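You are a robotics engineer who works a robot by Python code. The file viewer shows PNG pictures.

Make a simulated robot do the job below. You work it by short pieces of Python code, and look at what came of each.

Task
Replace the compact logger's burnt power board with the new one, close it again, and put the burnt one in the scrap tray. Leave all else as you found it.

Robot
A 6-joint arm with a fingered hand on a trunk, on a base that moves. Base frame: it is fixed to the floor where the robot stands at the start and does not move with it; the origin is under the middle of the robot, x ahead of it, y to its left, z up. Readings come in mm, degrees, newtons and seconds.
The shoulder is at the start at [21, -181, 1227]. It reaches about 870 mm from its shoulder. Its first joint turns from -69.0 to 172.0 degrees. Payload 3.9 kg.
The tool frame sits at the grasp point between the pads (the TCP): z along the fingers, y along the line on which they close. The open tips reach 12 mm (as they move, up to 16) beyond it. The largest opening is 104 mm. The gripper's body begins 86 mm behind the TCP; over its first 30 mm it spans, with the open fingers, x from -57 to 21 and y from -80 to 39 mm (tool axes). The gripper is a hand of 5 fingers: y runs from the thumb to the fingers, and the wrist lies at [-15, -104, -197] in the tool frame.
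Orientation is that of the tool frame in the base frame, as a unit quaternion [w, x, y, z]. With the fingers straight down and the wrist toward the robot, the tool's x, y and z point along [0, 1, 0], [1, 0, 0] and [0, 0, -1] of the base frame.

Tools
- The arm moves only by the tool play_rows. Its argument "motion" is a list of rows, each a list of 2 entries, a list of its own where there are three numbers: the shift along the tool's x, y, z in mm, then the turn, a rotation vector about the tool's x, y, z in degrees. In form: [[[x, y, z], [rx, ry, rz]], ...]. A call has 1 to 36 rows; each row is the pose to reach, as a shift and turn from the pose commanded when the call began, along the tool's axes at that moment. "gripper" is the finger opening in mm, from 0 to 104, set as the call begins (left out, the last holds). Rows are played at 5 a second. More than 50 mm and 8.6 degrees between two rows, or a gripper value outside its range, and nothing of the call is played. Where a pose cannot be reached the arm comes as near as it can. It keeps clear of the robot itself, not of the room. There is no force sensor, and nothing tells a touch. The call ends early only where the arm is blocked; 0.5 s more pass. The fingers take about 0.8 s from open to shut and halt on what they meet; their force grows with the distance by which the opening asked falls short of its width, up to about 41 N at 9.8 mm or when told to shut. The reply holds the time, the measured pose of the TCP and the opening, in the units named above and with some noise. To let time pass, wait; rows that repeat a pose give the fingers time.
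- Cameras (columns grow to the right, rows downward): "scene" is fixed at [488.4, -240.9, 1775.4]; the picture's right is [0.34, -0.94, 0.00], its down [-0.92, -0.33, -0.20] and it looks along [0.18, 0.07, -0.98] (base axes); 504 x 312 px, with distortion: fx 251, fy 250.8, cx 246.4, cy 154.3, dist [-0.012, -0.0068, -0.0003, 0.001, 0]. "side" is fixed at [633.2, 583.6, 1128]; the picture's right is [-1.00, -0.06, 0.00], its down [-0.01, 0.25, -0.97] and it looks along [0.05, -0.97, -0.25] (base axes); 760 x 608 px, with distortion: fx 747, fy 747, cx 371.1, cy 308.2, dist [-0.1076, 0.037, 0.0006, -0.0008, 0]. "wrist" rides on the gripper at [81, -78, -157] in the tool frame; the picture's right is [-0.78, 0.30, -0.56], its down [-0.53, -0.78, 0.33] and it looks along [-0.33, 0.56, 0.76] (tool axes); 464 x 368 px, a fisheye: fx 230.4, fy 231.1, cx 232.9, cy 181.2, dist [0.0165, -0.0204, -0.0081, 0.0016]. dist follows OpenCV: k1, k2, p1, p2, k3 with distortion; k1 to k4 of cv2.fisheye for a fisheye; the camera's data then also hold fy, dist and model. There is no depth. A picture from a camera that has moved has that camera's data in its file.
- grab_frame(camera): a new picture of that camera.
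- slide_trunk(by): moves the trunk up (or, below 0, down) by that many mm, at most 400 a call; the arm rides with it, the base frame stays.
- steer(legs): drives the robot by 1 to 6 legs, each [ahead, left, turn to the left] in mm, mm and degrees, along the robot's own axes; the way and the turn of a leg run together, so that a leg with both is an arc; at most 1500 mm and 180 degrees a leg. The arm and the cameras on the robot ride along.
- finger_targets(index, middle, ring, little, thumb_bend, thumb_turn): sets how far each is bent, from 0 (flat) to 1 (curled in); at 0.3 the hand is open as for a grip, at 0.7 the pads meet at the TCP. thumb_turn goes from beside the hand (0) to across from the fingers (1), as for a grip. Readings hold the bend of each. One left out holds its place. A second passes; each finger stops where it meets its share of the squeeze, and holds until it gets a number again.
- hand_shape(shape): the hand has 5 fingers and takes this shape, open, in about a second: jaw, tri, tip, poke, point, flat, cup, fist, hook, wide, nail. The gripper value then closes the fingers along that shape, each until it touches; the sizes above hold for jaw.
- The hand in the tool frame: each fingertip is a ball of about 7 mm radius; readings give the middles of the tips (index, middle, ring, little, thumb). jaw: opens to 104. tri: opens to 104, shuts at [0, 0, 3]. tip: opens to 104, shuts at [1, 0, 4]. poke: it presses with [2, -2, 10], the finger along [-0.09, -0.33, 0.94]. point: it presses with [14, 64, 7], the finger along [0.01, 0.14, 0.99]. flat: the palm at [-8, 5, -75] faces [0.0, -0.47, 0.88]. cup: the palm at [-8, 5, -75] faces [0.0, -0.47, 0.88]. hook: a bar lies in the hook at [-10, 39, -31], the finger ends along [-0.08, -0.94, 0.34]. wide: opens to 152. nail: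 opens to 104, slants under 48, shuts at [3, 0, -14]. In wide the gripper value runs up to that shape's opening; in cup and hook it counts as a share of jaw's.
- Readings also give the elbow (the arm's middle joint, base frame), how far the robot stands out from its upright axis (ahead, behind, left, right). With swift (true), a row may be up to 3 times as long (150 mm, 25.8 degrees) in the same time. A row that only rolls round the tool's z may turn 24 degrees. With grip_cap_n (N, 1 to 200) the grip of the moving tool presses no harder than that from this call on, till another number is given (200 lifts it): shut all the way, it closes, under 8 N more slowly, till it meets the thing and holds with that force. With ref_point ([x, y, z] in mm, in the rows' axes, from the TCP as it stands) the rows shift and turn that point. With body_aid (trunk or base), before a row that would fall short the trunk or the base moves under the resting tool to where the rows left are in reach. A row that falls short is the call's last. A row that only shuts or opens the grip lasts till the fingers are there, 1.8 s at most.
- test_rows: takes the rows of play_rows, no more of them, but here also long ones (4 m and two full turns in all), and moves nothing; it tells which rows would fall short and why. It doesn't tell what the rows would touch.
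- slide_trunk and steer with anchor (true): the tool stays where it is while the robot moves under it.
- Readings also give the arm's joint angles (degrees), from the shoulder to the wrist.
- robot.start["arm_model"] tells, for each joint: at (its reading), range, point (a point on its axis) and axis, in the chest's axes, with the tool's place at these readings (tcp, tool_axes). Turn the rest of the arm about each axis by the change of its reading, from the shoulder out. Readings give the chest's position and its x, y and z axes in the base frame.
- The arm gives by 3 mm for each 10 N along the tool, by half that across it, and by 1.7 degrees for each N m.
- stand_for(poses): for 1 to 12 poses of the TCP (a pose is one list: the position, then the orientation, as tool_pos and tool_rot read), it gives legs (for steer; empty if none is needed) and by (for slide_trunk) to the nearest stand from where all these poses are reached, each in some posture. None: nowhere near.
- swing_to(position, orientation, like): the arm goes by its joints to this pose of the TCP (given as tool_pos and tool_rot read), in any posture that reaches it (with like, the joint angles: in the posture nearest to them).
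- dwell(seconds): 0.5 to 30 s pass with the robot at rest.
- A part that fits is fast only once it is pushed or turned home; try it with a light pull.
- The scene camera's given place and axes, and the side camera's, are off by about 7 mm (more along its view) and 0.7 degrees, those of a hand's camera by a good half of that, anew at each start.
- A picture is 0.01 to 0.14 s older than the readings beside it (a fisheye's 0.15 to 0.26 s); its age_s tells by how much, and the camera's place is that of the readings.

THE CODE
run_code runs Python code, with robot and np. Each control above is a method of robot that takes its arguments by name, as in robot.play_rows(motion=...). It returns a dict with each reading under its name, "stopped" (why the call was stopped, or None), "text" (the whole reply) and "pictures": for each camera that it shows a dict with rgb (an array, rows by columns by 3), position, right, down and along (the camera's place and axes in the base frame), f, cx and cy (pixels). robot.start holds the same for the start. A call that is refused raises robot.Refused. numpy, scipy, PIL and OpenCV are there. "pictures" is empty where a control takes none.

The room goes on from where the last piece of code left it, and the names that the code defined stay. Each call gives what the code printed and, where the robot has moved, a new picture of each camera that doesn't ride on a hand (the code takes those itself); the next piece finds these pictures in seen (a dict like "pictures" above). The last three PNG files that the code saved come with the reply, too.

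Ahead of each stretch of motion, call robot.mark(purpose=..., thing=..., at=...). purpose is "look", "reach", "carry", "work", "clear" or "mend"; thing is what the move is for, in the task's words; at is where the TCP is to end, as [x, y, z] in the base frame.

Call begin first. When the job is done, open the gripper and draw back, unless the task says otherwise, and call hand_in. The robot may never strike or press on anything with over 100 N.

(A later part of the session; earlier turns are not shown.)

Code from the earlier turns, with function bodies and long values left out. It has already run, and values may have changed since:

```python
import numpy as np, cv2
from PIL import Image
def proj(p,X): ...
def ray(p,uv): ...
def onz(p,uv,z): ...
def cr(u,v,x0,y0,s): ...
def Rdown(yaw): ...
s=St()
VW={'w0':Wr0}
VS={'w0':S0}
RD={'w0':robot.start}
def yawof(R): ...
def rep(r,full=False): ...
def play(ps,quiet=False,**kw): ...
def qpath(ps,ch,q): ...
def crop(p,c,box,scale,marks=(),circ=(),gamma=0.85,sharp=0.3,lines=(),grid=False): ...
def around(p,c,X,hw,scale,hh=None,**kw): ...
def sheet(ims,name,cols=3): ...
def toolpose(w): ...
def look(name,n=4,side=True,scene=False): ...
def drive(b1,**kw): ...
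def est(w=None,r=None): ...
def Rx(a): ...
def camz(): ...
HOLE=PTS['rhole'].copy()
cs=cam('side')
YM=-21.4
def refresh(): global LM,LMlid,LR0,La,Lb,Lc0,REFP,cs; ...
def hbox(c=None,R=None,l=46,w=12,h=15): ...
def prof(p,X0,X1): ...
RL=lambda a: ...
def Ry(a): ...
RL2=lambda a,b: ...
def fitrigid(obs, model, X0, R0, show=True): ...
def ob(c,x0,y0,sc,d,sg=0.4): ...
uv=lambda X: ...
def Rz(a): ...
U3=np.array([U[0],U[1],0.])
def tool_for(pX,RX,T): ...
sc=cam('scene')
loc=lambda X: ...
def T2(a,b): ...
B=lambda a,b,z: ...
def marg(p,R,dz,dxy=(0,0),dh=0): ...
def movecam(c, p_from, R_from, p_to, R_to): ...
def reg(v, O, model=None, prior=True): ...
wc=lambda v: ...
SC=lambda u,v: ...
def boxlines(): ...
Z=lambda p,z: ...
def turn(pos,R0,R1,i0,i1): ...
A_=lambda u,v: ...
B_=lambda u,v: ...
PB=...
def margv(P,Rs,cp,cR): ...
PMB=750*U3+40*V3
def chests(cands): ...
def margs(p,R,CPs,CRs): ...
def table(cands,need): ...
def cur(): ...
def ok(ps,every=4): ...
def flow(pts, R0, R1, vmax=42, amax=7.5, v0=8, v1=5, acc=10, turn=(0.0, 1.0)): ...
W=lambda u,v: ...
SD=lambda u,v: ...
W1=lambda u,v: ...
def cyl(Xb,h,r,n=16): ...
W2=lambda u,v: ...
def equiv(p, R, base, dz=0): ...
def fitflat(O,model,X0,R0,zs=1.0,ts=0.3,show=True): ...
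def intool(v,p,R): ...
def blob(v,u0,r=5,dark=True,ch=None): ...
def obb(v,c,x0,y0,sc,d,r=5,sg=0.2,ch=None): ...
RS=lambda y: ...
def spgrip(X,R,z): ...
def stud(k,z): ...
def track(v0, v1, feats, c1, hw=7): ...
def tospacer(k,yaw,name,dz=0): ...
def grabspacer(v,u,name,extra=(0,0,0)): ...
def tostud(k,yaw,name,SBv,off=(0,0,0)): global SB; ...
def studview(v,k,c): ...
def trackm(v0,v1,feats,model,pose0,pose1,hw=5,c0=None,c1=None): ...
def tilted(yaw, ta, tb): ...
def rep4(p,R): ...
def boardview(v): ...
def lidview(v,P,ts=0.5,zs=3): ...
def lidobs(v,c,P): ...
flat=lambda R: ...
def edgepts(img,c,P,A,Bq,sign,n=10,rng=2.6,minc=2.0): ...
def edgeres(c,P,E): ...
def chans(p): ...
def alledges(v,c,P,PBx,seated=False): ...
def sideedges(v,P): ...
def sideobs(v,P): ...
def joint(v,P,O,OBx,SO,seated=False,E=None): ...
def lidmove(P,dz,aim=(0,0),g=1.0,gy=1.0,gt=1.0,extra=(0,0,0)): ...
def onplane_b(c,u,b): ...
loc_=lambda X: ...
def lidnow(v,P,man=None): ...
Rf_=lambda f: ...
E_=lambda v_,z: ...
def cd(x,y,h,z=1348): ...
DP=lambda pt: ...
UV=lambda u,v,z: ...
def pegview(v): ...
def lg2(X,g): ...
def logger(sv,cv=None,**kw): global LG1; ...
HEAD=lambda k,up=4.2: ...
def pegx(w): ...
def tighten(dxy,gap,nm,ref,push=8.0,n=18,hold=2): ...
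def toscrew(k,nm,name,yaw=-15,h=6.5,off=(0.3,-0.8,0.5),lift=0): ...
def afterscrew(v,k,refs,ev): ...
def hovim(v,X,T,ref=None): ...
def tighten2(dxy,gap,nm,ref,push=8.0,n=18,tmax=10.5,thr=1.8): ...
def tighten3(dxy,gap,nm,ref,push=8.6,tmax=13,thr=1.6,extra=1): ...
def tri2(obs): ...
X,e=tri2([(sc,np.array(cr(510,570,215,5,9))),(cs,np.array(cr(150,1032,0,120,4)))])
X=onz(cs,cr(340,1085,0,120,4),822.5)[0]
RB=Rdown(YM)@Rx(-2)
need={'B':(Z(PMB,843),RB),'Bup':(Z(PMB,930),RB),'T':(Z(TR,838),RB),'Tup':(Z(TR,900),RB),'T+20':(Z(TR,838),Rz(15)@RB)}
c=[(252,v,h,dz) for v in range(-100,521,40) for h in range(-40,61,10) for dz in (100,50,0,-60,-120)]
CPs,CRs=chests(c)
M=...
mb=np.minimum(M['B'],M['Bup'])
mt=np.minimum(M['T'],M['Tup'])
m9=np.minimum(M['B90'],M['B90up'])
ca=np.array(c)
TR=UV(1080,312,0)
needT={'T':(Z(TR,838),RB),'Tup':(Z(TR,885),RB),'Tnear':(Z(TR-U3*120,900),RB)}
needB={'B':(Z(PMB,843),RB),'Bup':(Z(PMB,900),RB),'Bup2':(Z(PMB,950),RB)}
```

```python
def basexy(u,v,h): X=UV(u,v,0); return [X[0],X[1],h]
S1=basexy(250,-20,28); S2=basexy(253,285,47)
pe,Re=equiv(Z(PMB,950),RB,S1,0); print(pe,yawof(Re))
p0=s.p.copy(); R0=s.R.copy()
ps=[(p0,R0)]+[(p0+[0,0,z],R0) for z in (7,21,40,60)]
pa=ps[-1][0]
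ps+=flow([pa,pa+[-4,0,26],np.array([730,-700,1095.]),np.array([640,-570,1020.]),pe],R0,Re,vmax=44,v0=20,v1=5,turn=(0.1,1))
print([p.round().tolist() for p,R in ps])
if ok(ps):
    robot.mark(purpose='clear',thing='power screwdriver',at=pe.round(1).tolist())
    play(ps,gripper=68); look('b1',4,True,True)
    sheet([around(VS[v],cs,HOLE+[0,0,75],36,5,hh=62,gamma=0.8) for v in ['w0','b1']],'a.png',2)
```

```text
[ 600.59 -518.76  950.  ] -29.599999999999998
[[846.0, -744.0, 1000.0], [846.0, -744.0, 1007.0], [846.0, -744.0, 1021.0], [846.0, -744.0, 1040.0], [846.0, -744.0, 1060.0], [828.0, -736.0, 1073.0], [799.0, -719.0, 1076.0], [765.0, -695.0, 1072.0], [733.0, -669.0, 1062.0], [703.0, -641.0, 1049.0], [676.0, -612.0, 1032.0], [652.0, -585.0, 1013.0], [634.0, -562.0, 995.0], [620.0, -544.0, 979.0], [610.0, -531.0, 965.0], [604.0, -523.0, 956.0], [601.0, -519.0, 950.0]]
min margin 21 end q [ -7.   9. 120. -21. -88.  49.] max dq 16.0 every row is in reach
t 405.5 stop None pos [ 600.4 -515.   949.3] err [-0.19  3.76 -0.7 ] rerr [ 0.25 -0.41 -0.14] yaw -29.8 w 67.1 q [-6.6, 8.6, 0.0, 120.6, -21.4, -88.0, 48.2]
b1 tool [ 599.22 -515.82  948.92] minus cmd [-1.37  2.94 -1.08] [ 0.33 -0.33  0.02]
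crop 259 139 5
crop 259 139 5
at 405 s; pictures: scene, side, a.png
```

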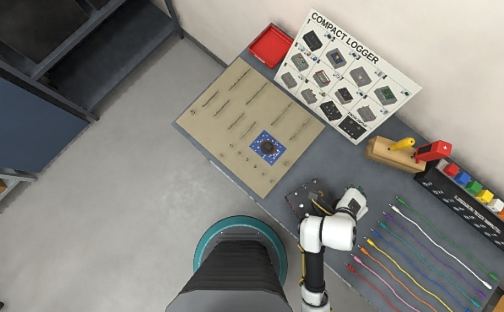

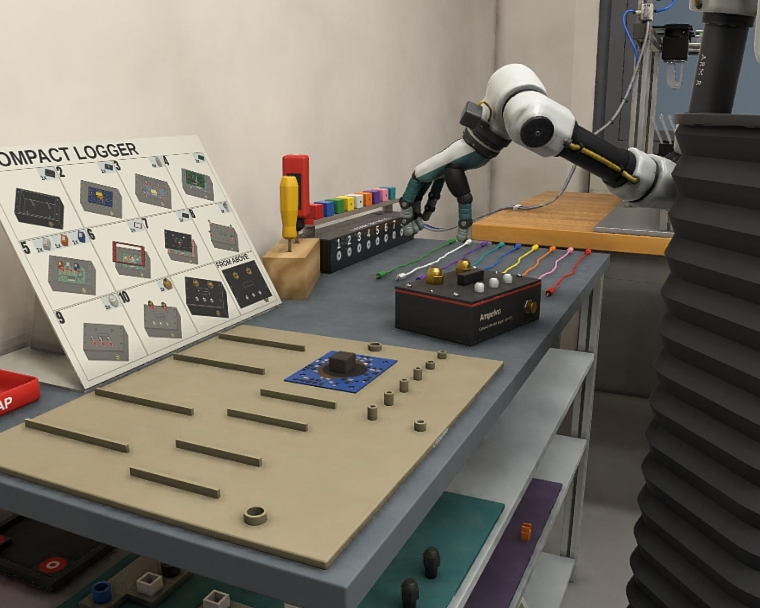

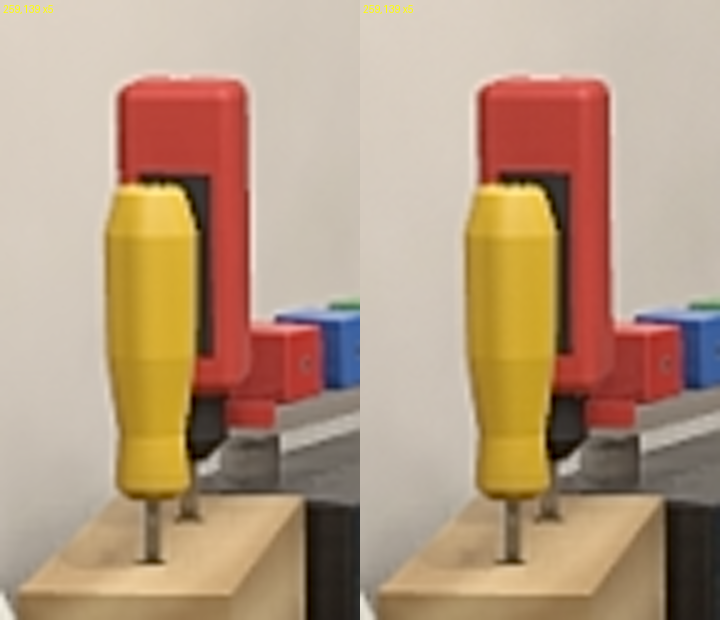

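```python
look('b1',12,True)
Image.fromarray(np.clip((VW['b1']['f32']/255)**0.75*255,0,255).astype(np.uint8)).resize((1160,920),Image.BICUBIC).save('a.png')
sheet([crop(VS[v],None,(385,250,550,350),6,gamma=0.7) for v in ['w0','b1']],'c.png',1)
print(s.last['elbow'],uv(np.array(s.last['elbow'])))
ch,q=cur()
for z in (950,900,843):
    pe,Re=equiv(Z(PMB,z),RB,S1,0); print(qpath([(pe,Re)],ch,q))
```

```text
b1 tool [ 599.23 -515.81  948.92] minus cmd [-1.36  2.95 -1.08] [ 0.33 -0.33  0.02]
[218.4, -537.6, 1022.1] [ 401.8 -418.6 1022.1]
[(array([ -7.,  10., 120., -20., -89.,  49.]), 24, array([ 220., -543., 1022.]))]
[(array([ -9.,   9., 113., -22., -79.,  52.]), 31, array([ 203., -540., 1021.]))]
[(array([-10.,   8., 103., -24., -69.,  56.]), 31, array([ 194., -535., 1021.]))]
at 405 s; pictures: a.png, c.png
```

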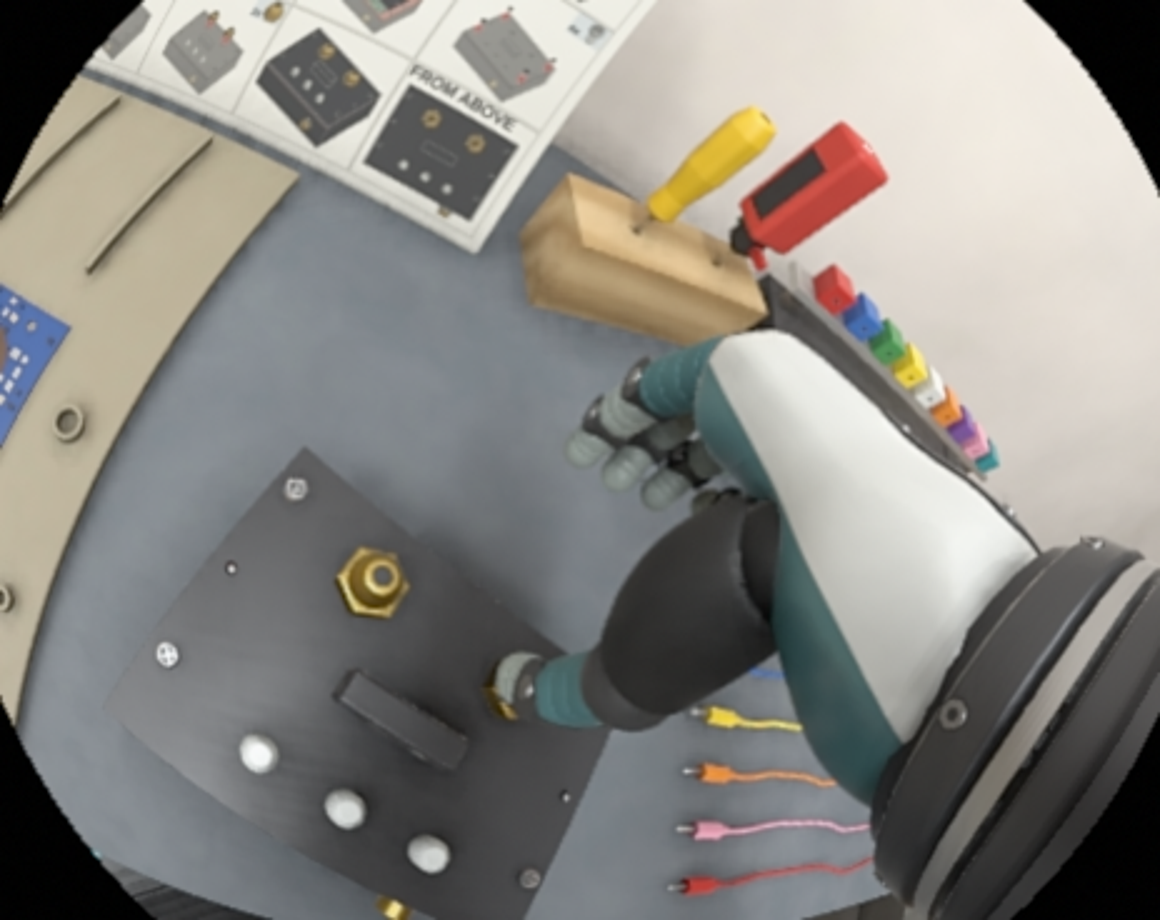

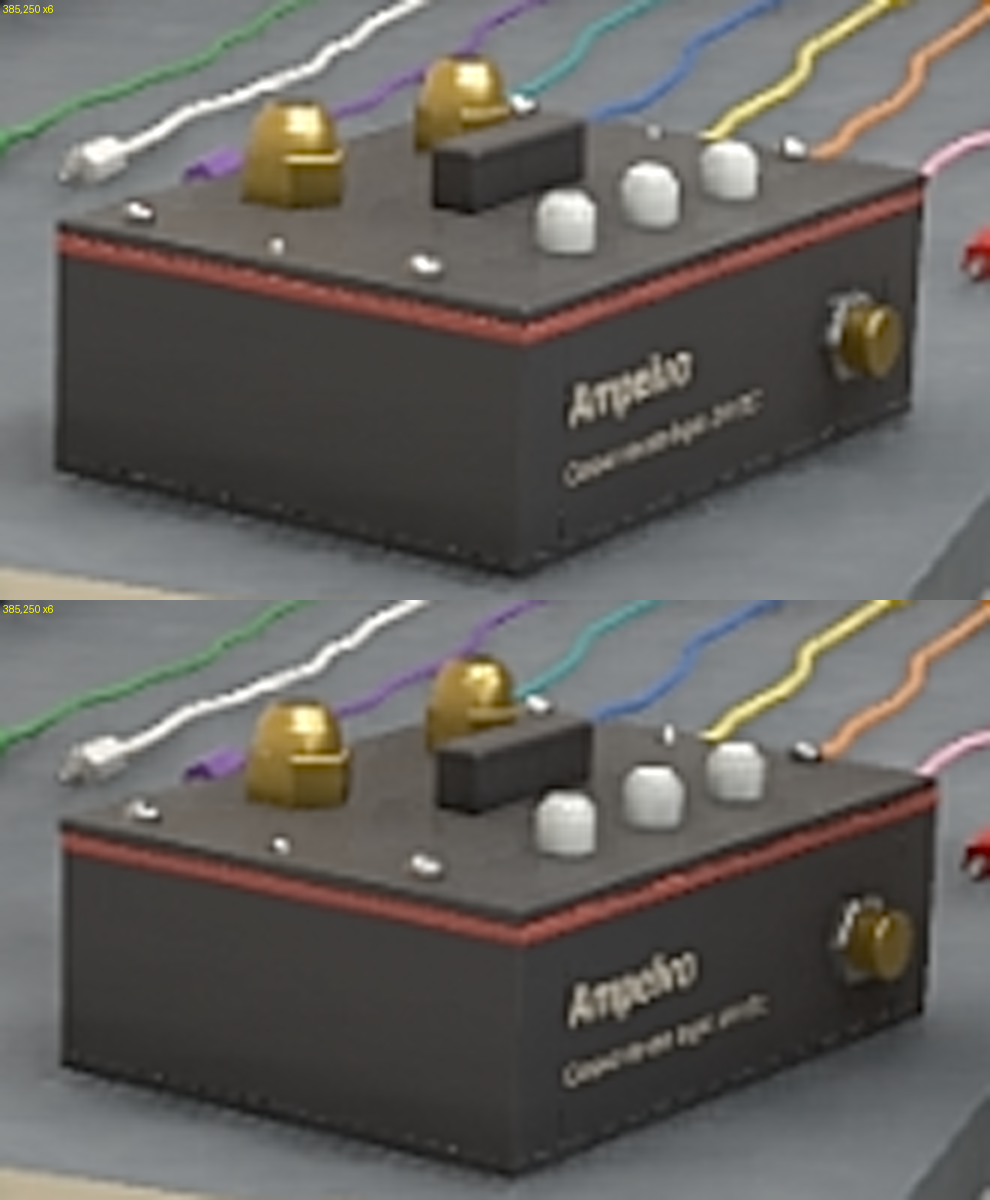

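```python
robot.mark(purpose='reach',thing='burnt power board',at=Z(PMB,843).round(1).tolist())
r=robot.hand_shape(shape='tri'); rep(r)
r=drive(S1)
look('b2',8,True,True)
cw=wc('b2'); Rb=Rdown(YM)
Rbb=np.c_[Rz(YM-90)[:,0],Rz(YM)[:,0],[0,0,1]]
pts={k:Z(PMB,830.5)+Rbb@np.array(v) for k,v in PB.items()}
print({k:proj(cw,X)[0].round(1).tolist() for k,X in pts.items()})
im=around(VW['b2'],cw,Z(PMB,835),70,7,marks=list(pts.values()),gamma=0.8); im.save('a.png')
```

```text
t 406.4 stop None pos [ 600.2 -515.   949.4] err [-0.39  3.76 -0.6 ] rerr [ 0.25 -0.41 -0.14] yaw -29.8 w 96.9 q [-6.6, 8.6, 0.0, 120.6, -21.5, -88.0, 48.2]
leg [165.4, 156.9, 8.2]
t 408.7 stop None pos [ 712.4 -242.3  947.8] err [ 0.12 -1.   -2.2 ] rerr [-0.1  -0.38 -0.01] yaw -22.1 w 96.6 q [-6.4, 8.1, 0.0, 120.4, -22.1, -88.2, 47.7]
[227.2, -106.1, 27.3] [203.5, -124.2, 1346.9] None
b2 tool [ 711.84 -244.68  949.68] minus cmd [-0.44 -3.38 -0.32] [-0.05 -0.27  0.08]
{'BL': [219.7, 231.7], 'FL': [199.5, 292.7], 'FR': [114.0, 252.6], 'BR': [146.6, 189.3], 'hBL': [203.0, 231.1], 'hBR': [158.8, 206.1], 'hFL': [194.1, 281.5], 'hFR': [127.1, 249.3], 'tBL': [189.4, 237.4], 'tFL': [183.4, 252.8], 'tFR': [163.6, 242.7], 'tBR': [170.3, 227.1]}
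crop 103 172 7
at 412 s; pictures: scene, side, a.png
```

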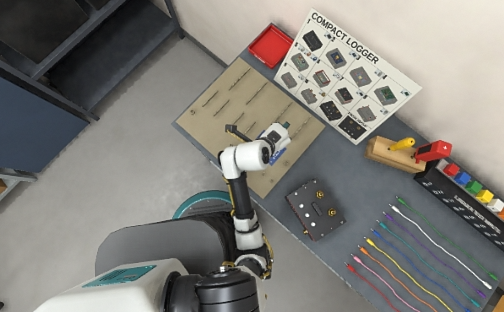

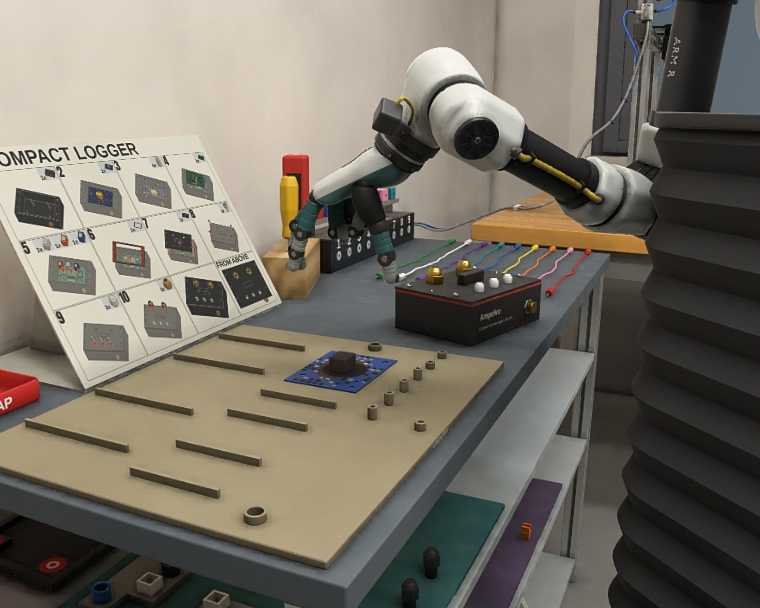

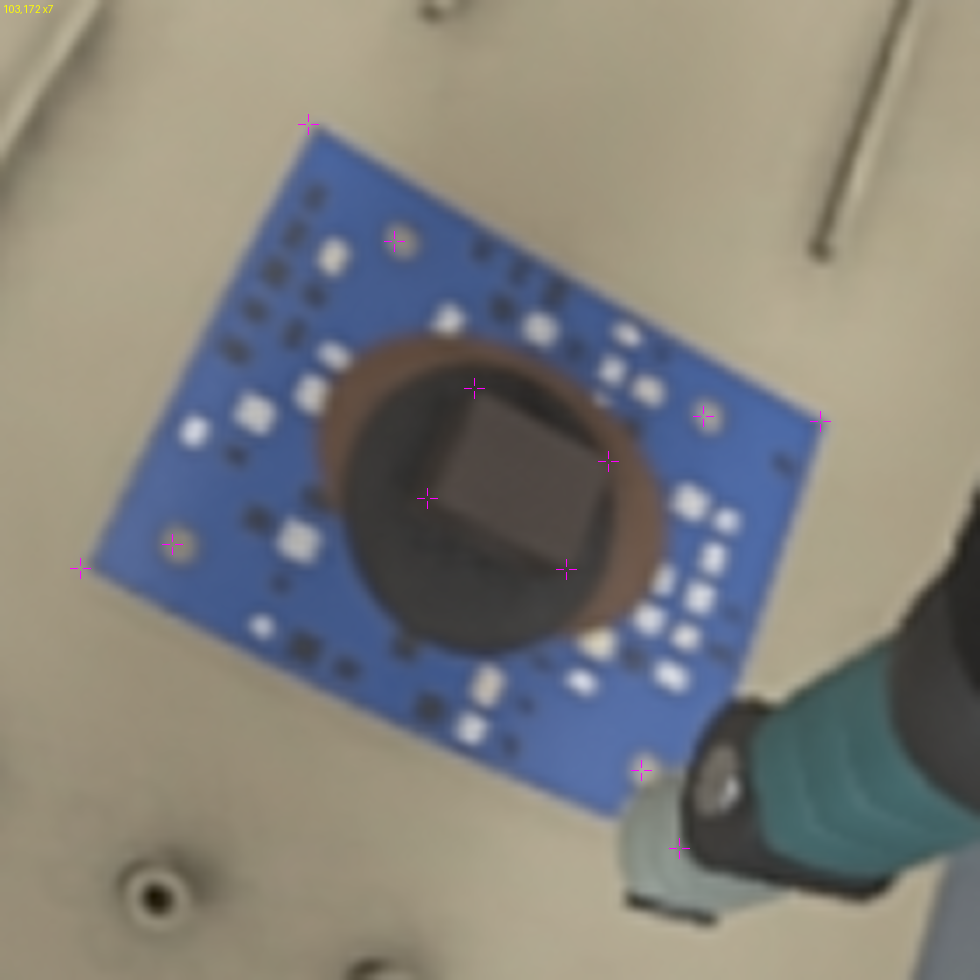

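```python
O=ob(cw,103,172,7,{'BR':(313,121),'BL':(826,423),'FR':(85,570),'hBR':(400,241),'hBL':(707,417),'hFR':(178,545),'hFL':(645,770)})
pb,Rb_=fitflat(O,PB,Z(PMB,830.5),Rbb,zs=2.0); yb=np.degrees(np.arctan2(Rb_[1,1],Rb_[0,1])); print(yb)
p,R=toolpose('b2'); pm,Rm=est(VW['b2'],RD['b2']); print('cam-tool minus cmd',p-s.p,'mean',pm-s.p)
# where the board sat in the hand when it was set down
print(toolpose('p6')[0],toolpose('p7')[0])
Rg=Rdown(yb)@Rx(-2); pg=Z(pb,pb[2]+13.2)-(p-s.p)*[0.6,0.6,0.6]
ps=flow([s.p,Z(pg,905),pg],s.R,Rg,vmax=30,v0=10,v1=4,turn=(0,0.6)); print(pg,[round(p[2]) for p,R in ps])
if ok(ps):
    play(ps+[ps[-1]],gripper=36); look('b3',6,True)
    cw=wc('b3'); pts={k:pb+Rb_@np.array(v) for k,v in PB.items()}
    p,R=toolpose('b3'); ft=[p+R@np.array(f) for f in RD['b3']['fingertips']]
    print('tips in board frame',[(Rb_.T@(f-pb)).round(1) for f in ft])
    around(VW['b3'],cw,Z(pb,835),100,5,marks=list(pts.values()),gamma=0.8).save('a.png')
    around(VS['b3'],cs,Z(pb,850),60,8,hh=40,gamma=0.7).save('c.png')
```

```text
pos [ 711.5 -241.   831.2] rot [ 0.05 -0.08 -0.06] res {'BR': [0.1, 0.4], 'BL': [-0.1, -0.2], 'FR': [0.0, -0.3], 'hBR': [-0.1, 0.1], 'hBL': [0.2, 0.0], 'hFR': [-0.2, -0.0], 'hFL': [0.1, 0.1]}
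-21.46400667723541
cam-tool minus cmd [-0.44 -3.38 -0.32] mean [-0.16 -2.19 -1.26]
[ 712.01 -240.84  850.18] [ 712.51 -239.81  870.73]
[ 711.76 -238.98  844.58] [936, 912, 885, 865, 852, 845]
min margin 26 end q [-10.   6. 104. -25. -69.  55.] max dq 5.0 every row is in reach
t 415.7 stop None pos [ 712.2 -240.7  842.7] err [ 0.44 -1.72 -1.88] rerr [-0.14 -0.12 -0.14] yaw -21.6 w 36.1 q [-10.4, 5.9, 0.0, 103.4, -25.8, -68.6, 55.5]
b3 tool [ 711.66 -242.67  842.53] minus cmd [-0.1  -3.69 -2.05] [-0.06 -0.18 -0.04]
tips in board frame [array([-7.8, 26. ,  8.4]), array([10.7, 27.4,  8.1]), array([26.2, -7.3, 66.2]), array([37.7, -9.8, 73.2]), array([  1.8, -25.7,   7.8])]
crop 121 123 5
crop 284 313 8
at 416 s; pictures: scene, side, a.png, c.png
```

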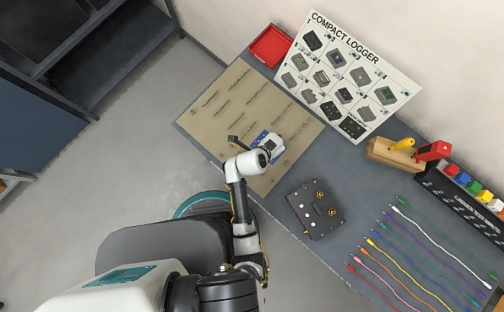

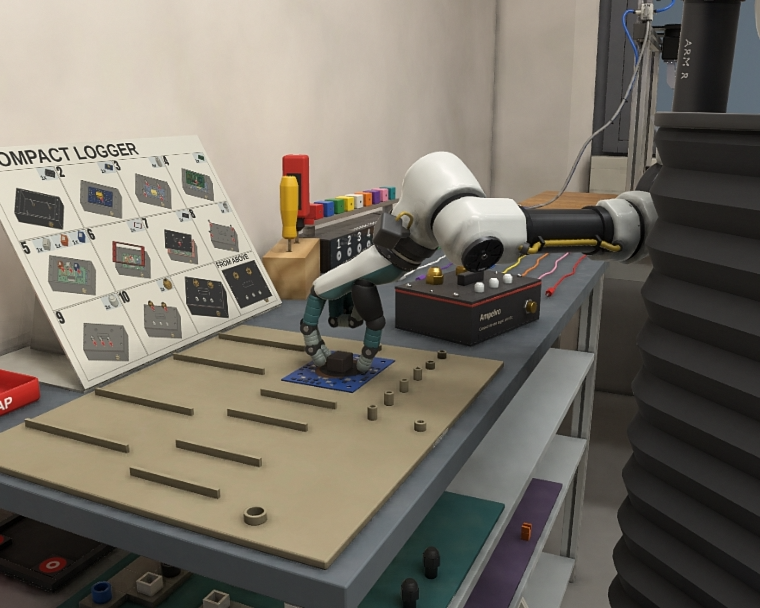

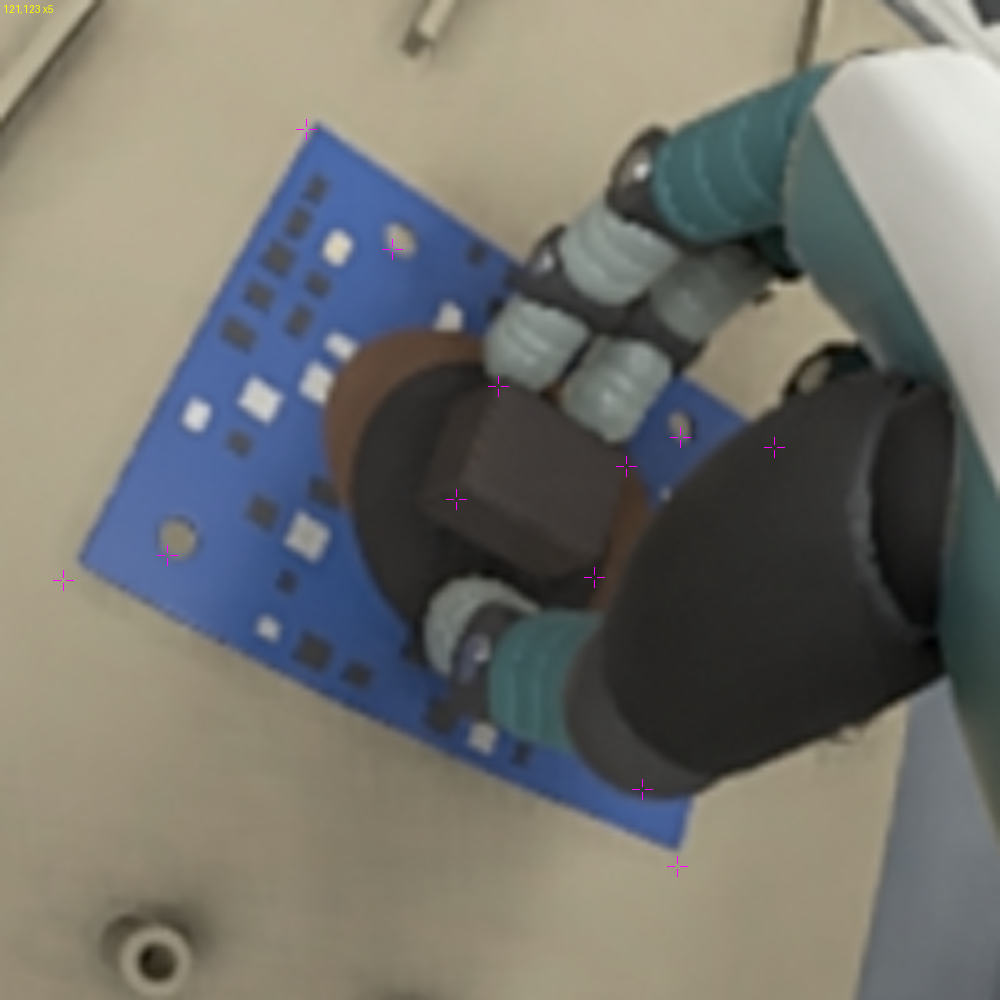

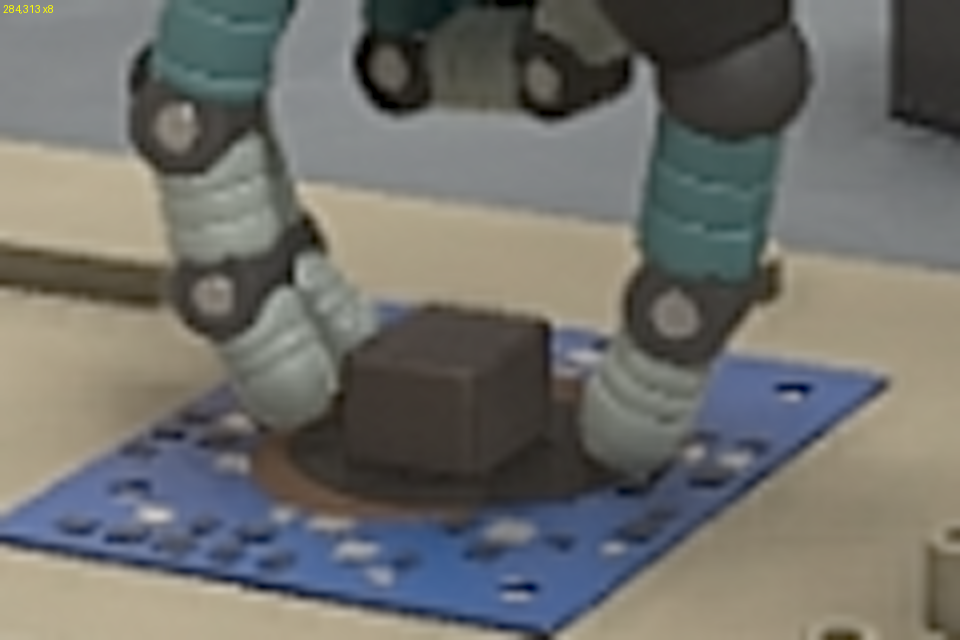

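```python
O=ob(cw,121,123,5,{'BR':(316,119),'FR':(76,561),'FL':(681,853),'hBR':(399,240),'hBL':(680,425),'hFR':(178,538)})
pb2,Rb2=fitflat(O,PB,pb,Rb_,zs=3.0)
print('tips in board frame',[(Rb2.T@(f-pb2)).round(1) for f in ft])
print('tool in board frame',Rb2.T@(p-pb2), 'yaw',np.degrees(np.arctan2(Rb2[1,1],Rb2[0,1])))
sheet([crop(VS[v],None,(270,335,410,400),7,gamma=0.8) for v in ['b2','b3']],'a.png',1)
for v in ['p3','p5','p6']: print(v,RD[v]['fingertips'],RD[v]['width'])
```

```text
pos [ 714.4 -242.6  830.5] rot [ 0.14  0.01 -0.1 ] res {'BR': [-0.2, 0.3], 'FR': [-0.1, 0.1], 'FL': [-0.0, -0.5], 'hBR': [0.2, -0.3], 'hBL': [0.5, 0.4], 'hFR': [-0.1, -0.1]}
tips in board frame [array([-8.3, 22.7,  9.1]), array([10.2, 24.2,  8.9]), array([ 25.6, -10.6,  67. ]), array([ 37.1, -13. ,  74. ]), array([  1.3, -29. ,   8.5])]
tool in board frame [ 1.   -2.49 12.08] yaw -21.562779973131068
p3 [[7.9, 16.4, 2.9], [-8.6, 16.8, 2.7], [-25.4, -5.1, -64.6], [-35.8, -7.2, -70.1], [0.3, -15.7, 2.5]] 22.0
p5 [[9.0, 17.0, 3.8], [-8.6, 16.8, 2.7], [-26.3, -4.9, -65.4], [-36.7, -5.9, -71.1], [0.2, -15.0, 3.1]] 20.9
p6 [[9.0, 17.0, 3.8], [-8.6, 16.8, 2.7], [-26.3, -4.9, -65.4], [-36.7, -5.9, -71.1], [0.8, -15.4, 2.6]] 20.9
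at 416 s; pictures: a.png
```

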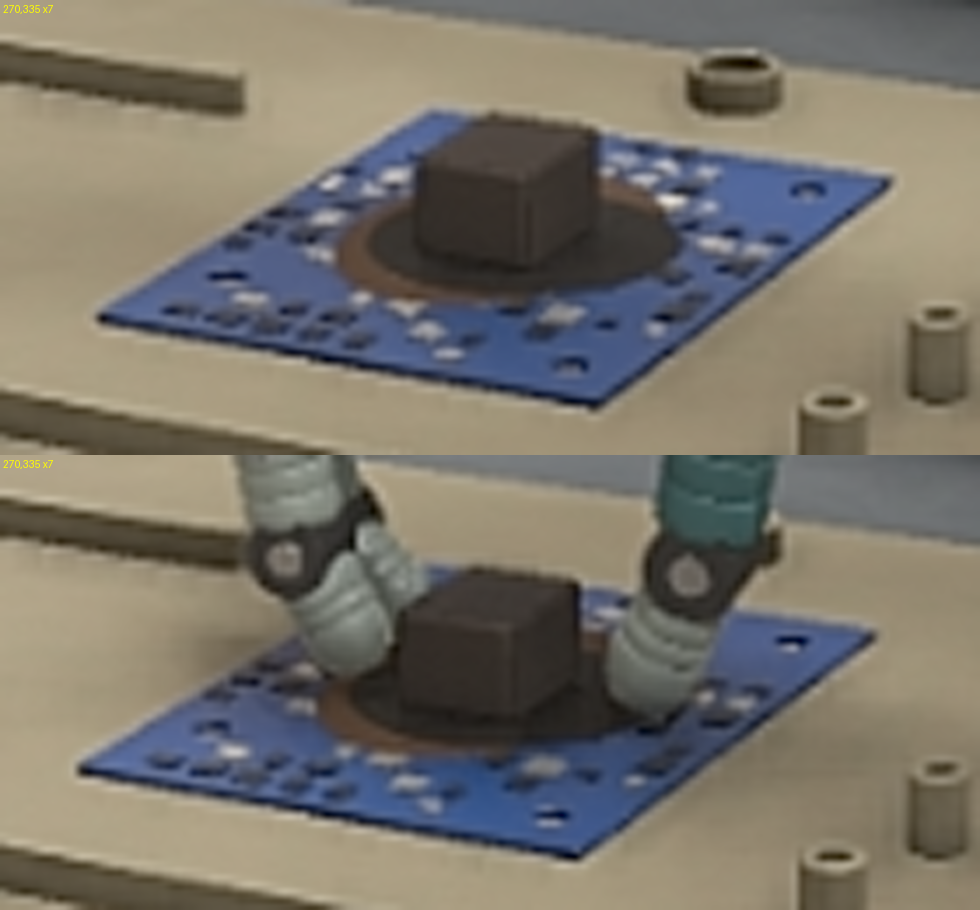

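```python
pg=s.p+U3*2.3+[0,0,0.6]
robot.mark(purpose='reach',thing='burnt power board',at=pg.round(1).tolist())
r=play([(pg,s.R)]*5,gripper=15,grip_cap_n=10); look('b4',4,True); print(RD['b4']['fingertips'])
ch,q=cur()
for (u_,v_,z_,yw) in [(870,340,905,-5),(880,330,905,0),(900,320,905,0),(850,340,905,5)]:
    pc,Rc=UV(u_,v_,z_),Rdown(yw)@Rx(-2); pe,Re=equiv(pc,Rc,S2,0)
    path=flow([s.p,Z(s.p,890),pe],s.R,Re,vmax=36,v0=6,turn=(0.25,1))
    path2=flow([pc,UV(1080,312,900),UV(1080,312,868)],Rc,RB,vmax=36,turn=(0,0.9))+[(UV(1080,312,838),RB)]
    o=qpath(path+[equiv(p,R,S2,0) for p,R in path2],ch,q)
    print(uv(pe),round(yawof(Re)),[b[1] for b in o]); print('   ',o[len(path)-1][0],o[-2][0],o[-1][0])
around(VW['b4'],wc('b4'),Z(pb2,835),100,5,gamma=0.8).save('a.png')
```

```text
t 417.0 stop None pos [ 714.  -243.1  843.9] err [ 0.11 -3.27 -1.28] rerr [-0.14 -0.12 -0.14] yaw -21.6 w 22.0 q [-10.2, 6.2, 0.0, 103.4, -25.4, -68.9, 55.5]
b4 tool [ 713.49 -242.59  843.81] minus cmd [-0.4  -2.76 -1.37] [-0.03 -0.22 -0.03]
[[7.9, 17.6, 3.8], [-9.8, 17.9, 3.3], [-25.4, -6.5, -63.4], [-36.4, -6.9, -68.1], [1.0, -15.1, 1.6]]
[ 849.8 -170.9  905. ] -25 [30, 33, 34, 31, 30, 30, 30, 16, -25, -40, -53, -49, -45, -39, 23, 38, 49, 51, 43, 36, 32, 20]
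    [-60.  84. 109.   4. -43. 124.] [  8.  50.  47.  21. -42.  54.] [ 16.  46.  35.  18. -36.  49.]
[ 855.8 -183.7  905. ] -20 [30, 33, 33, 31, 30, 30, 23, -26, -53, -74, -77, -78, -63, -36, 3, -72, -124, -209, -169, -220, -269]
    [-53.  75. 107.   7. -39. 106.] [-66. 108.  58.   3.  -8. 172.] [-66. 111.  55.  -9.  -8. 172.]
[ 871.3 -199.8  905. ] -20 [30, 33, 34, 32, 31, 31, 28, -11, -46, -73, -81, -89, -81, -72, -21, 0, -84, -127, -212, -174, -220, -269]
    [-63.  86. 102.   1. -30. 124.] [-66. 108.  58.   3.  -8. 172.] [-66. 111.  55.  -9.  -8. 172.]
[ 831.  -164.1  905. ] -15 [30, 33, 32, 30, 28, 28, -9, -45, -67, -77, -76, -74, -53, -22, 0, -80, -128, -211, -171, -220, -269]
    [-62.  83. 109.  -5. -35. 122.] [-66. 108.  58.   3.  -8. 172.] [-66. 111.  55.  -9.  -8. 172.]
crop 122 122 5
at 417 s; pictures: scene, side, a.png
```

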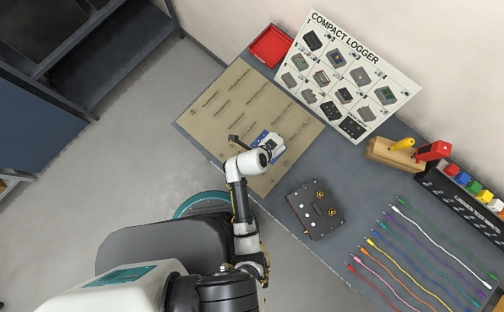

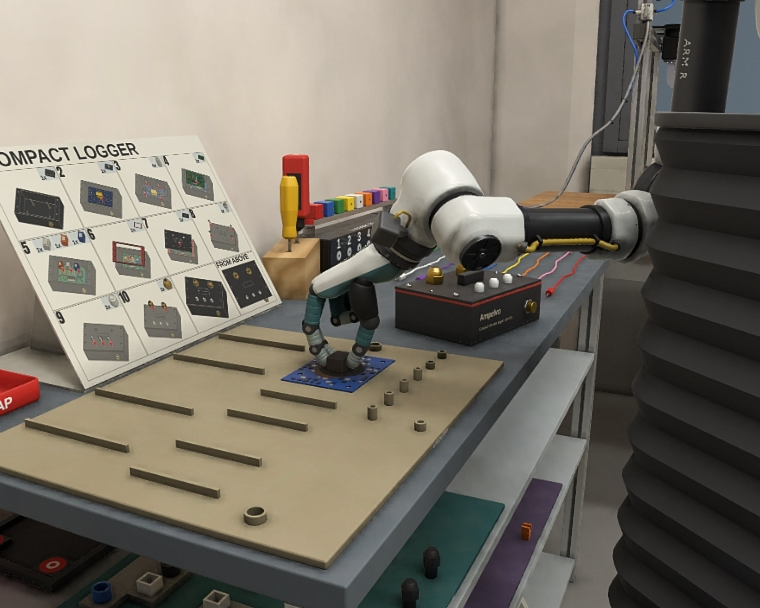

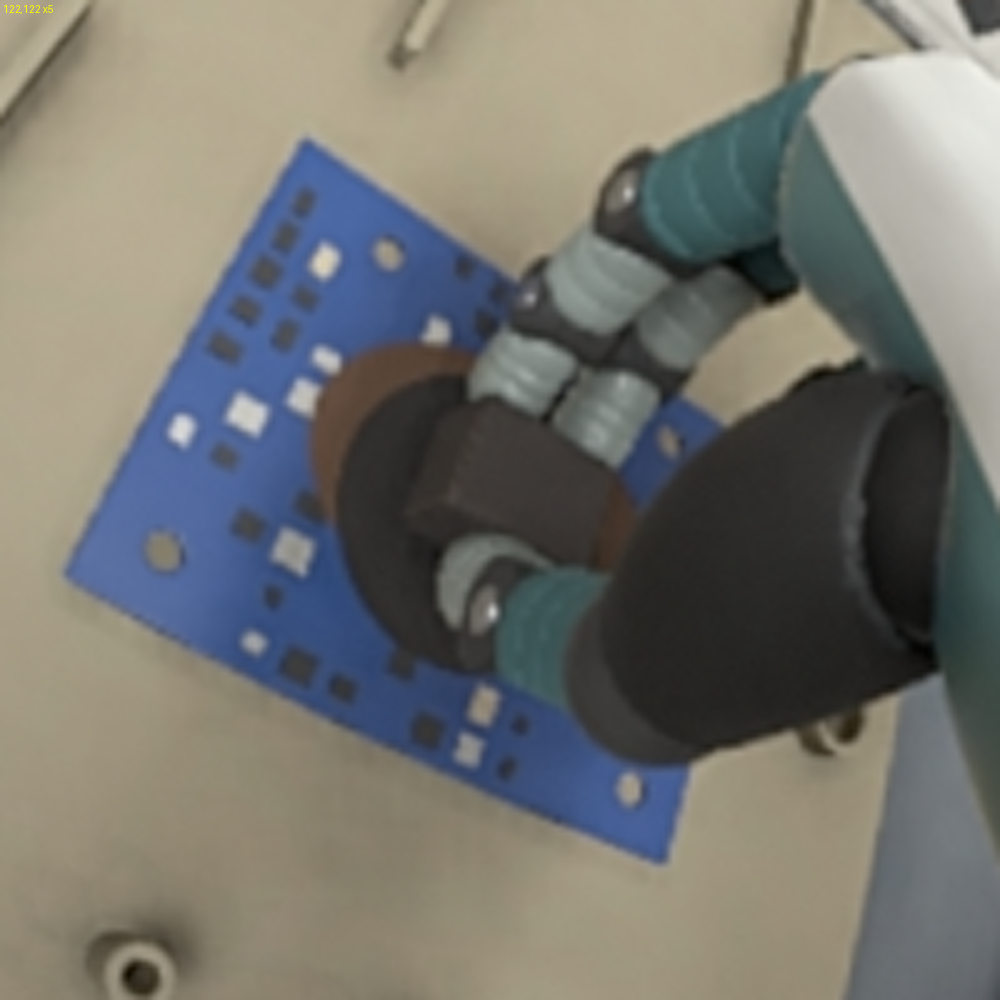

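```python
res=[]
for S in [(253,285,47),(253,260,47),(253,300,44),(253,250,50)]:
    Sx=basexy(*S)
    for (u_,v_,z_,yw) in [(860,480,895,-10),(880,440,895,-15),(890,420,895,-21),(890,460,895,-21),(880,400,895,-25)]:
        pc,Rc=UV(u_,v_,z_),Rdown(yw)@Rx(-2); pe,Re=equiv(pc,Rc,Sx,0)
        path=flow([s.p,Z(s.p,890),pe],s.R,Re,vmax=30,v0=6,turn=(0.25,1))
        path2=flow([pc,UV(1060,330,895),UV(1080,312,868)],Rc,RB,vmax=30,turn=(0,0.9))+[(UV(1080,312,838),RB)]
        o=qpath(path+[equiv(p,R,Sx,0) for p,R in path2],ch,q); Q=np.array([b[0] for b in o])
        print(S,(u_,v_,yw),uv(pe),round(yawof(Re)),[b[1] for b in o],np.abs(np.diff(Q[:-1],axis=0)).max())
```

```text
(253, 285, 47) (860, 480, -10) [887.6 -35.7 895. ] -30 [30, 32, 37, 38, 39, 40, 40, 41, 42, 43, 45, 47, 50, 53, 56, 59, 55, 48, 41, 36, 32, 20] 7.0
(253, 285, 47) (880, 440, -15) [892.9 -80.1 895. ] -35 [30, 33, 36, 37, 38, 39, 40, 41, 42, 42, 43, 46, 49, 52, 56, 58, 55, 48, 41, 36, 32, 20] 7.0
(253, 285, 47) (890, 420, -21) [ 895.6 -102.3  895. ] -41 [30, 34, 36, 36, 38, 38, 38, 39, 40, 40, 42, 45, 49, 53, 56, 57, 49, 42, 36, 32, 20] 8.0
(253, 285, 47) (890, 460, -21) [909.1 -64.7 895. ] -41 [30, 33, 37, 38, 38, 37, 37, 37, 38, 38, 39, 42, 45, 49, 53, 57, 54, 48, 41, 36, 32, 20] 7.0
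(253, 285, 47) (880, 400, -25) [ 879.4 -117.8  895. ] -45 [30, 34, 35, 35, 36, 37, 36, 37, 37, 37, 39, 43, 47, 52, 54, 58, 50, 42, 36, 32, 20] 8.0
(253, 260, 47) (860, 480, -10) [896.  -12.2 895. ] -30 [30, 32, 37, 39, 39, 39, 40, 41, 41, 42, 44, 46, 48, 51, 54, 57, 52, 45, 38, 33, 29, 15] 7.0
(253, 260, 47) (880, 440, -15) [901.3 -56.6 895. ] -35 [30, 33, 37, 38, 39, 39, 39, 40, 40, 41, 42, 44, 47, 50, 53, 57, 53, 45, 38, 33, 29, 15] 8.0
(253, 260, 47) (890, 420, -21) [904.  -78.8 895. ] -41 [30, 33, 37, 38, 38, 38, 38, 38, 38, 39, 40, 43, 47, 51, 55, 54, 46, 39, 33, 29, 15] 8.0
(253, 260, 47) (890, 460, -21) [917.5 -41.1 895. ] -41 [30, 33, 38, 39, 38, 37, 37, 37, 38, 38, 39, 41, 44, 48, 51, 55, 51, 45, 38, 33, 29, 15] 7.0
(253, 260, 47) (880, 400, -25) [887.9 -94.2 895. ] -45 [30, 33, 36, 36, 37, 36, 35, 35, 35, 36, 37, 40, 45, 49, 54, 55, 47, 40, 33, 29, 15] 8.0
(253, 300, 44) (860, 480, -10) [883.5 -16.7 895. ] -27 [30, 33, 38, 39, 40, 41, 42, 42, 43, 45, 47, 50, 53, 55, 58, 54, 47, 40, 34, 30, 17] 7.0
(253, 300, 44) (880, 440, -15) [891.1 -60.8 895. ] -32 [30, 33, 37, 38, 40, 40, 41, 42, 42, 44, 46, 49, 52, 55, 58, 54, 47, 40, 34, 30, 17] 7.0
(253, 300, 44) (890, 420, -21) [895.  -82.8 895. ] -38 [30, 33, 36, 37, 38, 39, 39, 39, 40, 40, 42, 45, 49, 53, 56, 56, 48, 41, 34, 30, 17] 8.0
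(253, 300, 44) (890, 460, -21) [906.5 -44.5 895. ] -38 [30, 33, 38, 39, 38, 38, 38, 38, 39, 40, 42, 45, 49, 53, 57, 53, 46, 40, 34, 30, 17] 7.0
(253, 300, 44) (880, 400, -25) [879.7 -99.1 895. ] -42 [30, 33, 36, 36, 37, 37, 37, 37, 37, 38, 39, 43, 47, 51, 56, 57, 49, 41, 34, 30, 17] 8.0
(253, 250, 50) (860, 480, -10) [899.1 -36.7 895. ] -33 [30, 33, 38, 39, 39, 39, 40, 40, 41, 42, 43, 46, 49, 52, 54, 58, 54, 47, 40, 35, 31, 18] 7.0
(253, 250, 50) (880, 440, -15) [902.1 -81.4 895. ] -38 [30, 33, 37, 37, 39, 39, 39, 40, 40, 41, 42, 44, 48, 51, 54, 58, 54, 47, 40, 35, 31, 18] 7.0
(253, 250, 50) (890, 420, -21) [ 903.6 -103.7  895. ] -44 [30, 33, 36, 36, 38, 38, 37, 37, 38, 38, 39, 40, 43, 47, 51, 55, 56, 48, 41, 35, 31, 18] 8.0
(253, 250, 50) (890, 460, -21) [919.1 -66.8 895. ] -44 [30, 33, 37, 39, 38, 37, 36, 37, 37, 37, 39, 41, 44, 48, 52, 56, 53, 46, 40, 35, 31, 18] 7.0
(253, 250, 50) (880, 400, -25) [ 886.7 -118.3  895. ] -48 [30, 34, 35, 36, 37, 36, 35, 35, 35, 36, 38, 41, 45, 50, 55, 57, 49, 41, 35, 31, 18] 8.0
at 417 s; pictures: none, as the robot has not moved
```

```python
pc,Rc=UV(885,392,897),RB; pe,Re=equiv(pc,Rc,S2,0)
ps=flow([s.p,Z(s.p,880),Z(s.p*0.8+pe*0.2,902),pe],s.R,Re,vmax=32,v0=5,v1=6,turn=(0.2,1))
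print([uv(p).round().tolist() for p,R in ps])
if ok(ps):
    robot.mark(purpose='carry',thing='burnt power board to the scrap tray',at=UV(1080,312,838).round(1).tolist())
    r=play(ps); look('b5',3,True)
    a,b=VW['b4']['f32'],VW['b5']['f32']; blue=lambda f:((f[...,2]-f[...,0])>45)[130:310,120:280]
    iou=(blue(a)&blue(b)).sum()/(blue(a)|blue(b)).sum(); print('board overlap in the hand',iou,r['width'])
    if iou>0.8 and r['width']>18:
        r=drive(S2); look('b6',8,True,True); v='b6'
    else: v='b5'
    Image.fromarray(np.clip((VW[v]['f32']/255)**0.8*255,0,255).astype(np.uint8)).resize((1160,920),Image.BICUBIC).save('a.png')
```

```text
[[753.0, 40.0, 854.0], [758.0, 34.0, 869.0], [771.0, 17.0, 882.0], [788.0, -5.0, 890.0], [805.0, -28.0, 894.0], [823.0, -51.0, 896.0], [841.0, -74.0, 898.0], [856.0, -94.0, 898.0], [868.0, -110.0, 898.0], [877.0, -121.0, 897.0], [881.0, -127.0, 897.0]]
min margin 30 end q [-19.  48. 101.   6. -73.  87.] max dq 6.0 every row is in reach
t 419.7 stop None pos [ 772.8 -444.4  897. ] err [ 0.88 -0.27  0.  ] rerr [ 0.16 -0.4   0.18] yaw -40.9 w 21.6 q [-19.5, 48.2, 0.0, 102.6, 5.4, -73.7, 87.8]
b5 tool [ 772.9  -443.91  897.44] minus cmd [0.98 0.22 0.44] [-0.01 -0.33  0.11]
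board overlap in the hand 0.8821656050955414 21.6
leg [259.1, 153.5, 19.7]
t 421.8 stop None pos [970.4  32.9 895.8] err [ 0.89  6.02 -1.2 ] rerr [-0.01 -0.31  0.35] yaw -21.4 w 21.6 q [-19.9, 48.6, 0.0, 102.4, 5.6, -73.3, 88.1]
[343.5, 164.6, 46.7] [329.3, 145.5, 1347.8] None
b6 tool [971.05  32.52 894.66] minus cmd [ 1.54  5.64 -2.34] [-0.05 -0.23  0.28]
at 422 s; pictures: scene, side, a.png
```

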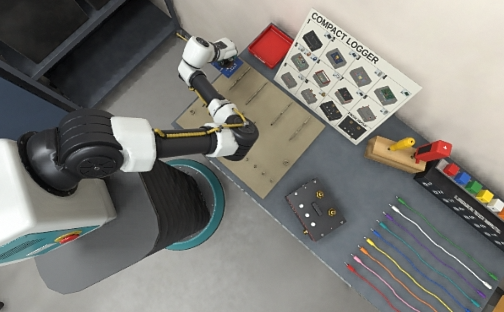

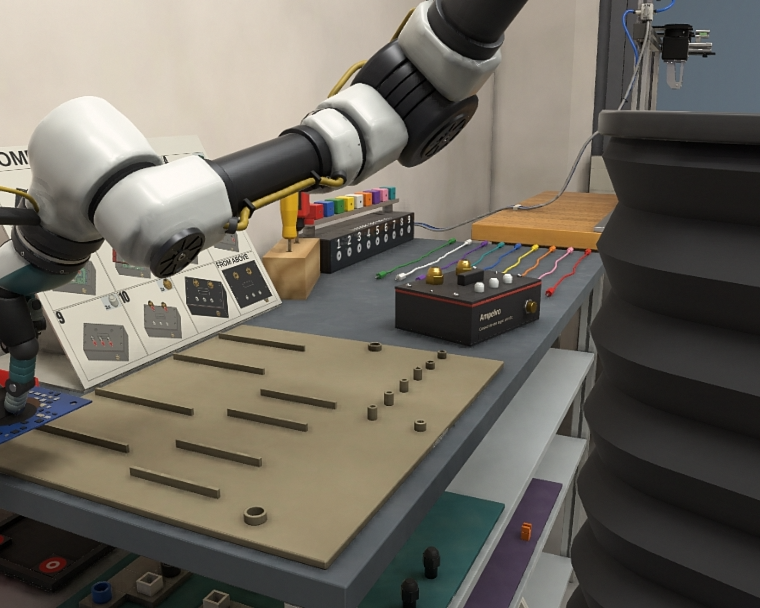

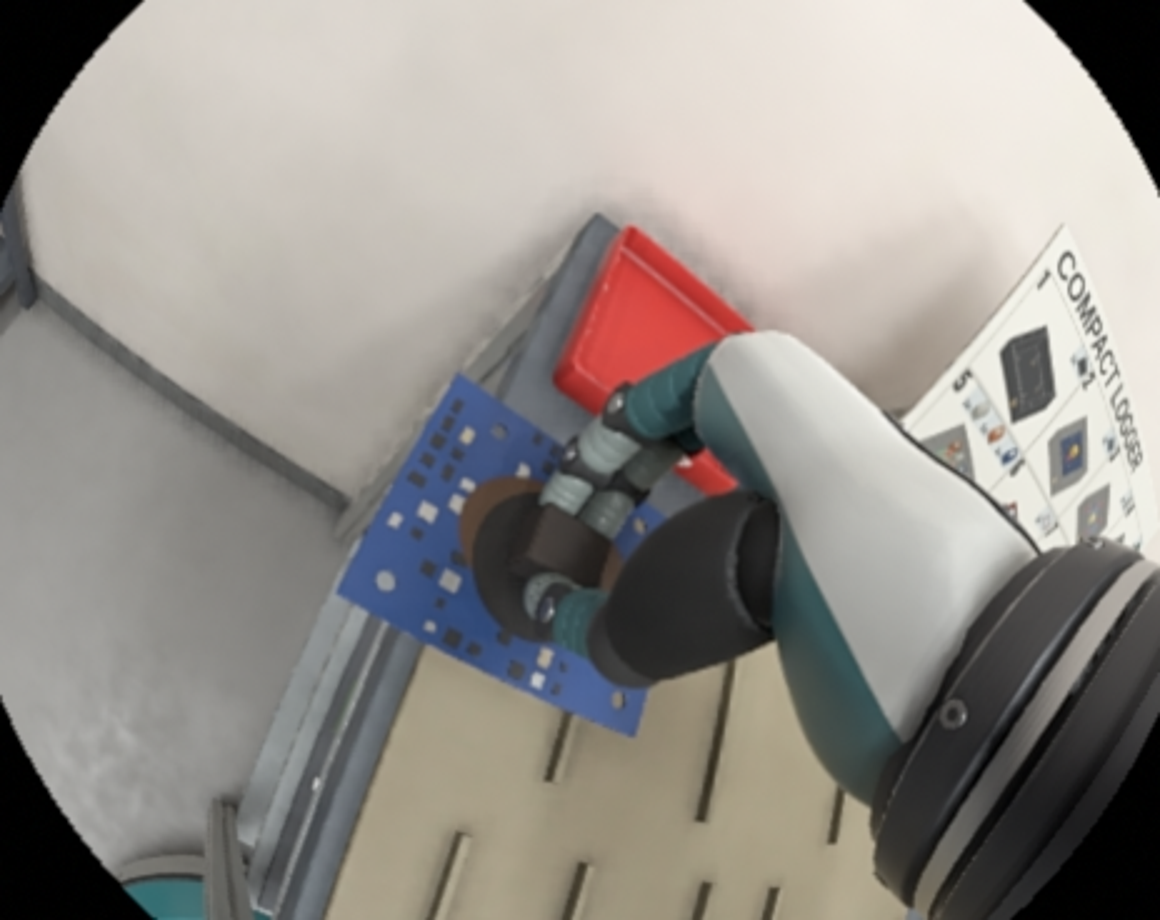

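```python
crop(VW['b6'],None,(210,80,315,205),9,gamma=0.9).save('a.png')
crop(VW['b6'],None,(125,140,285,300),6,gamma=0.8).save('c.png')
```

```text
at 422 s; pictures: a.png, c.png
```

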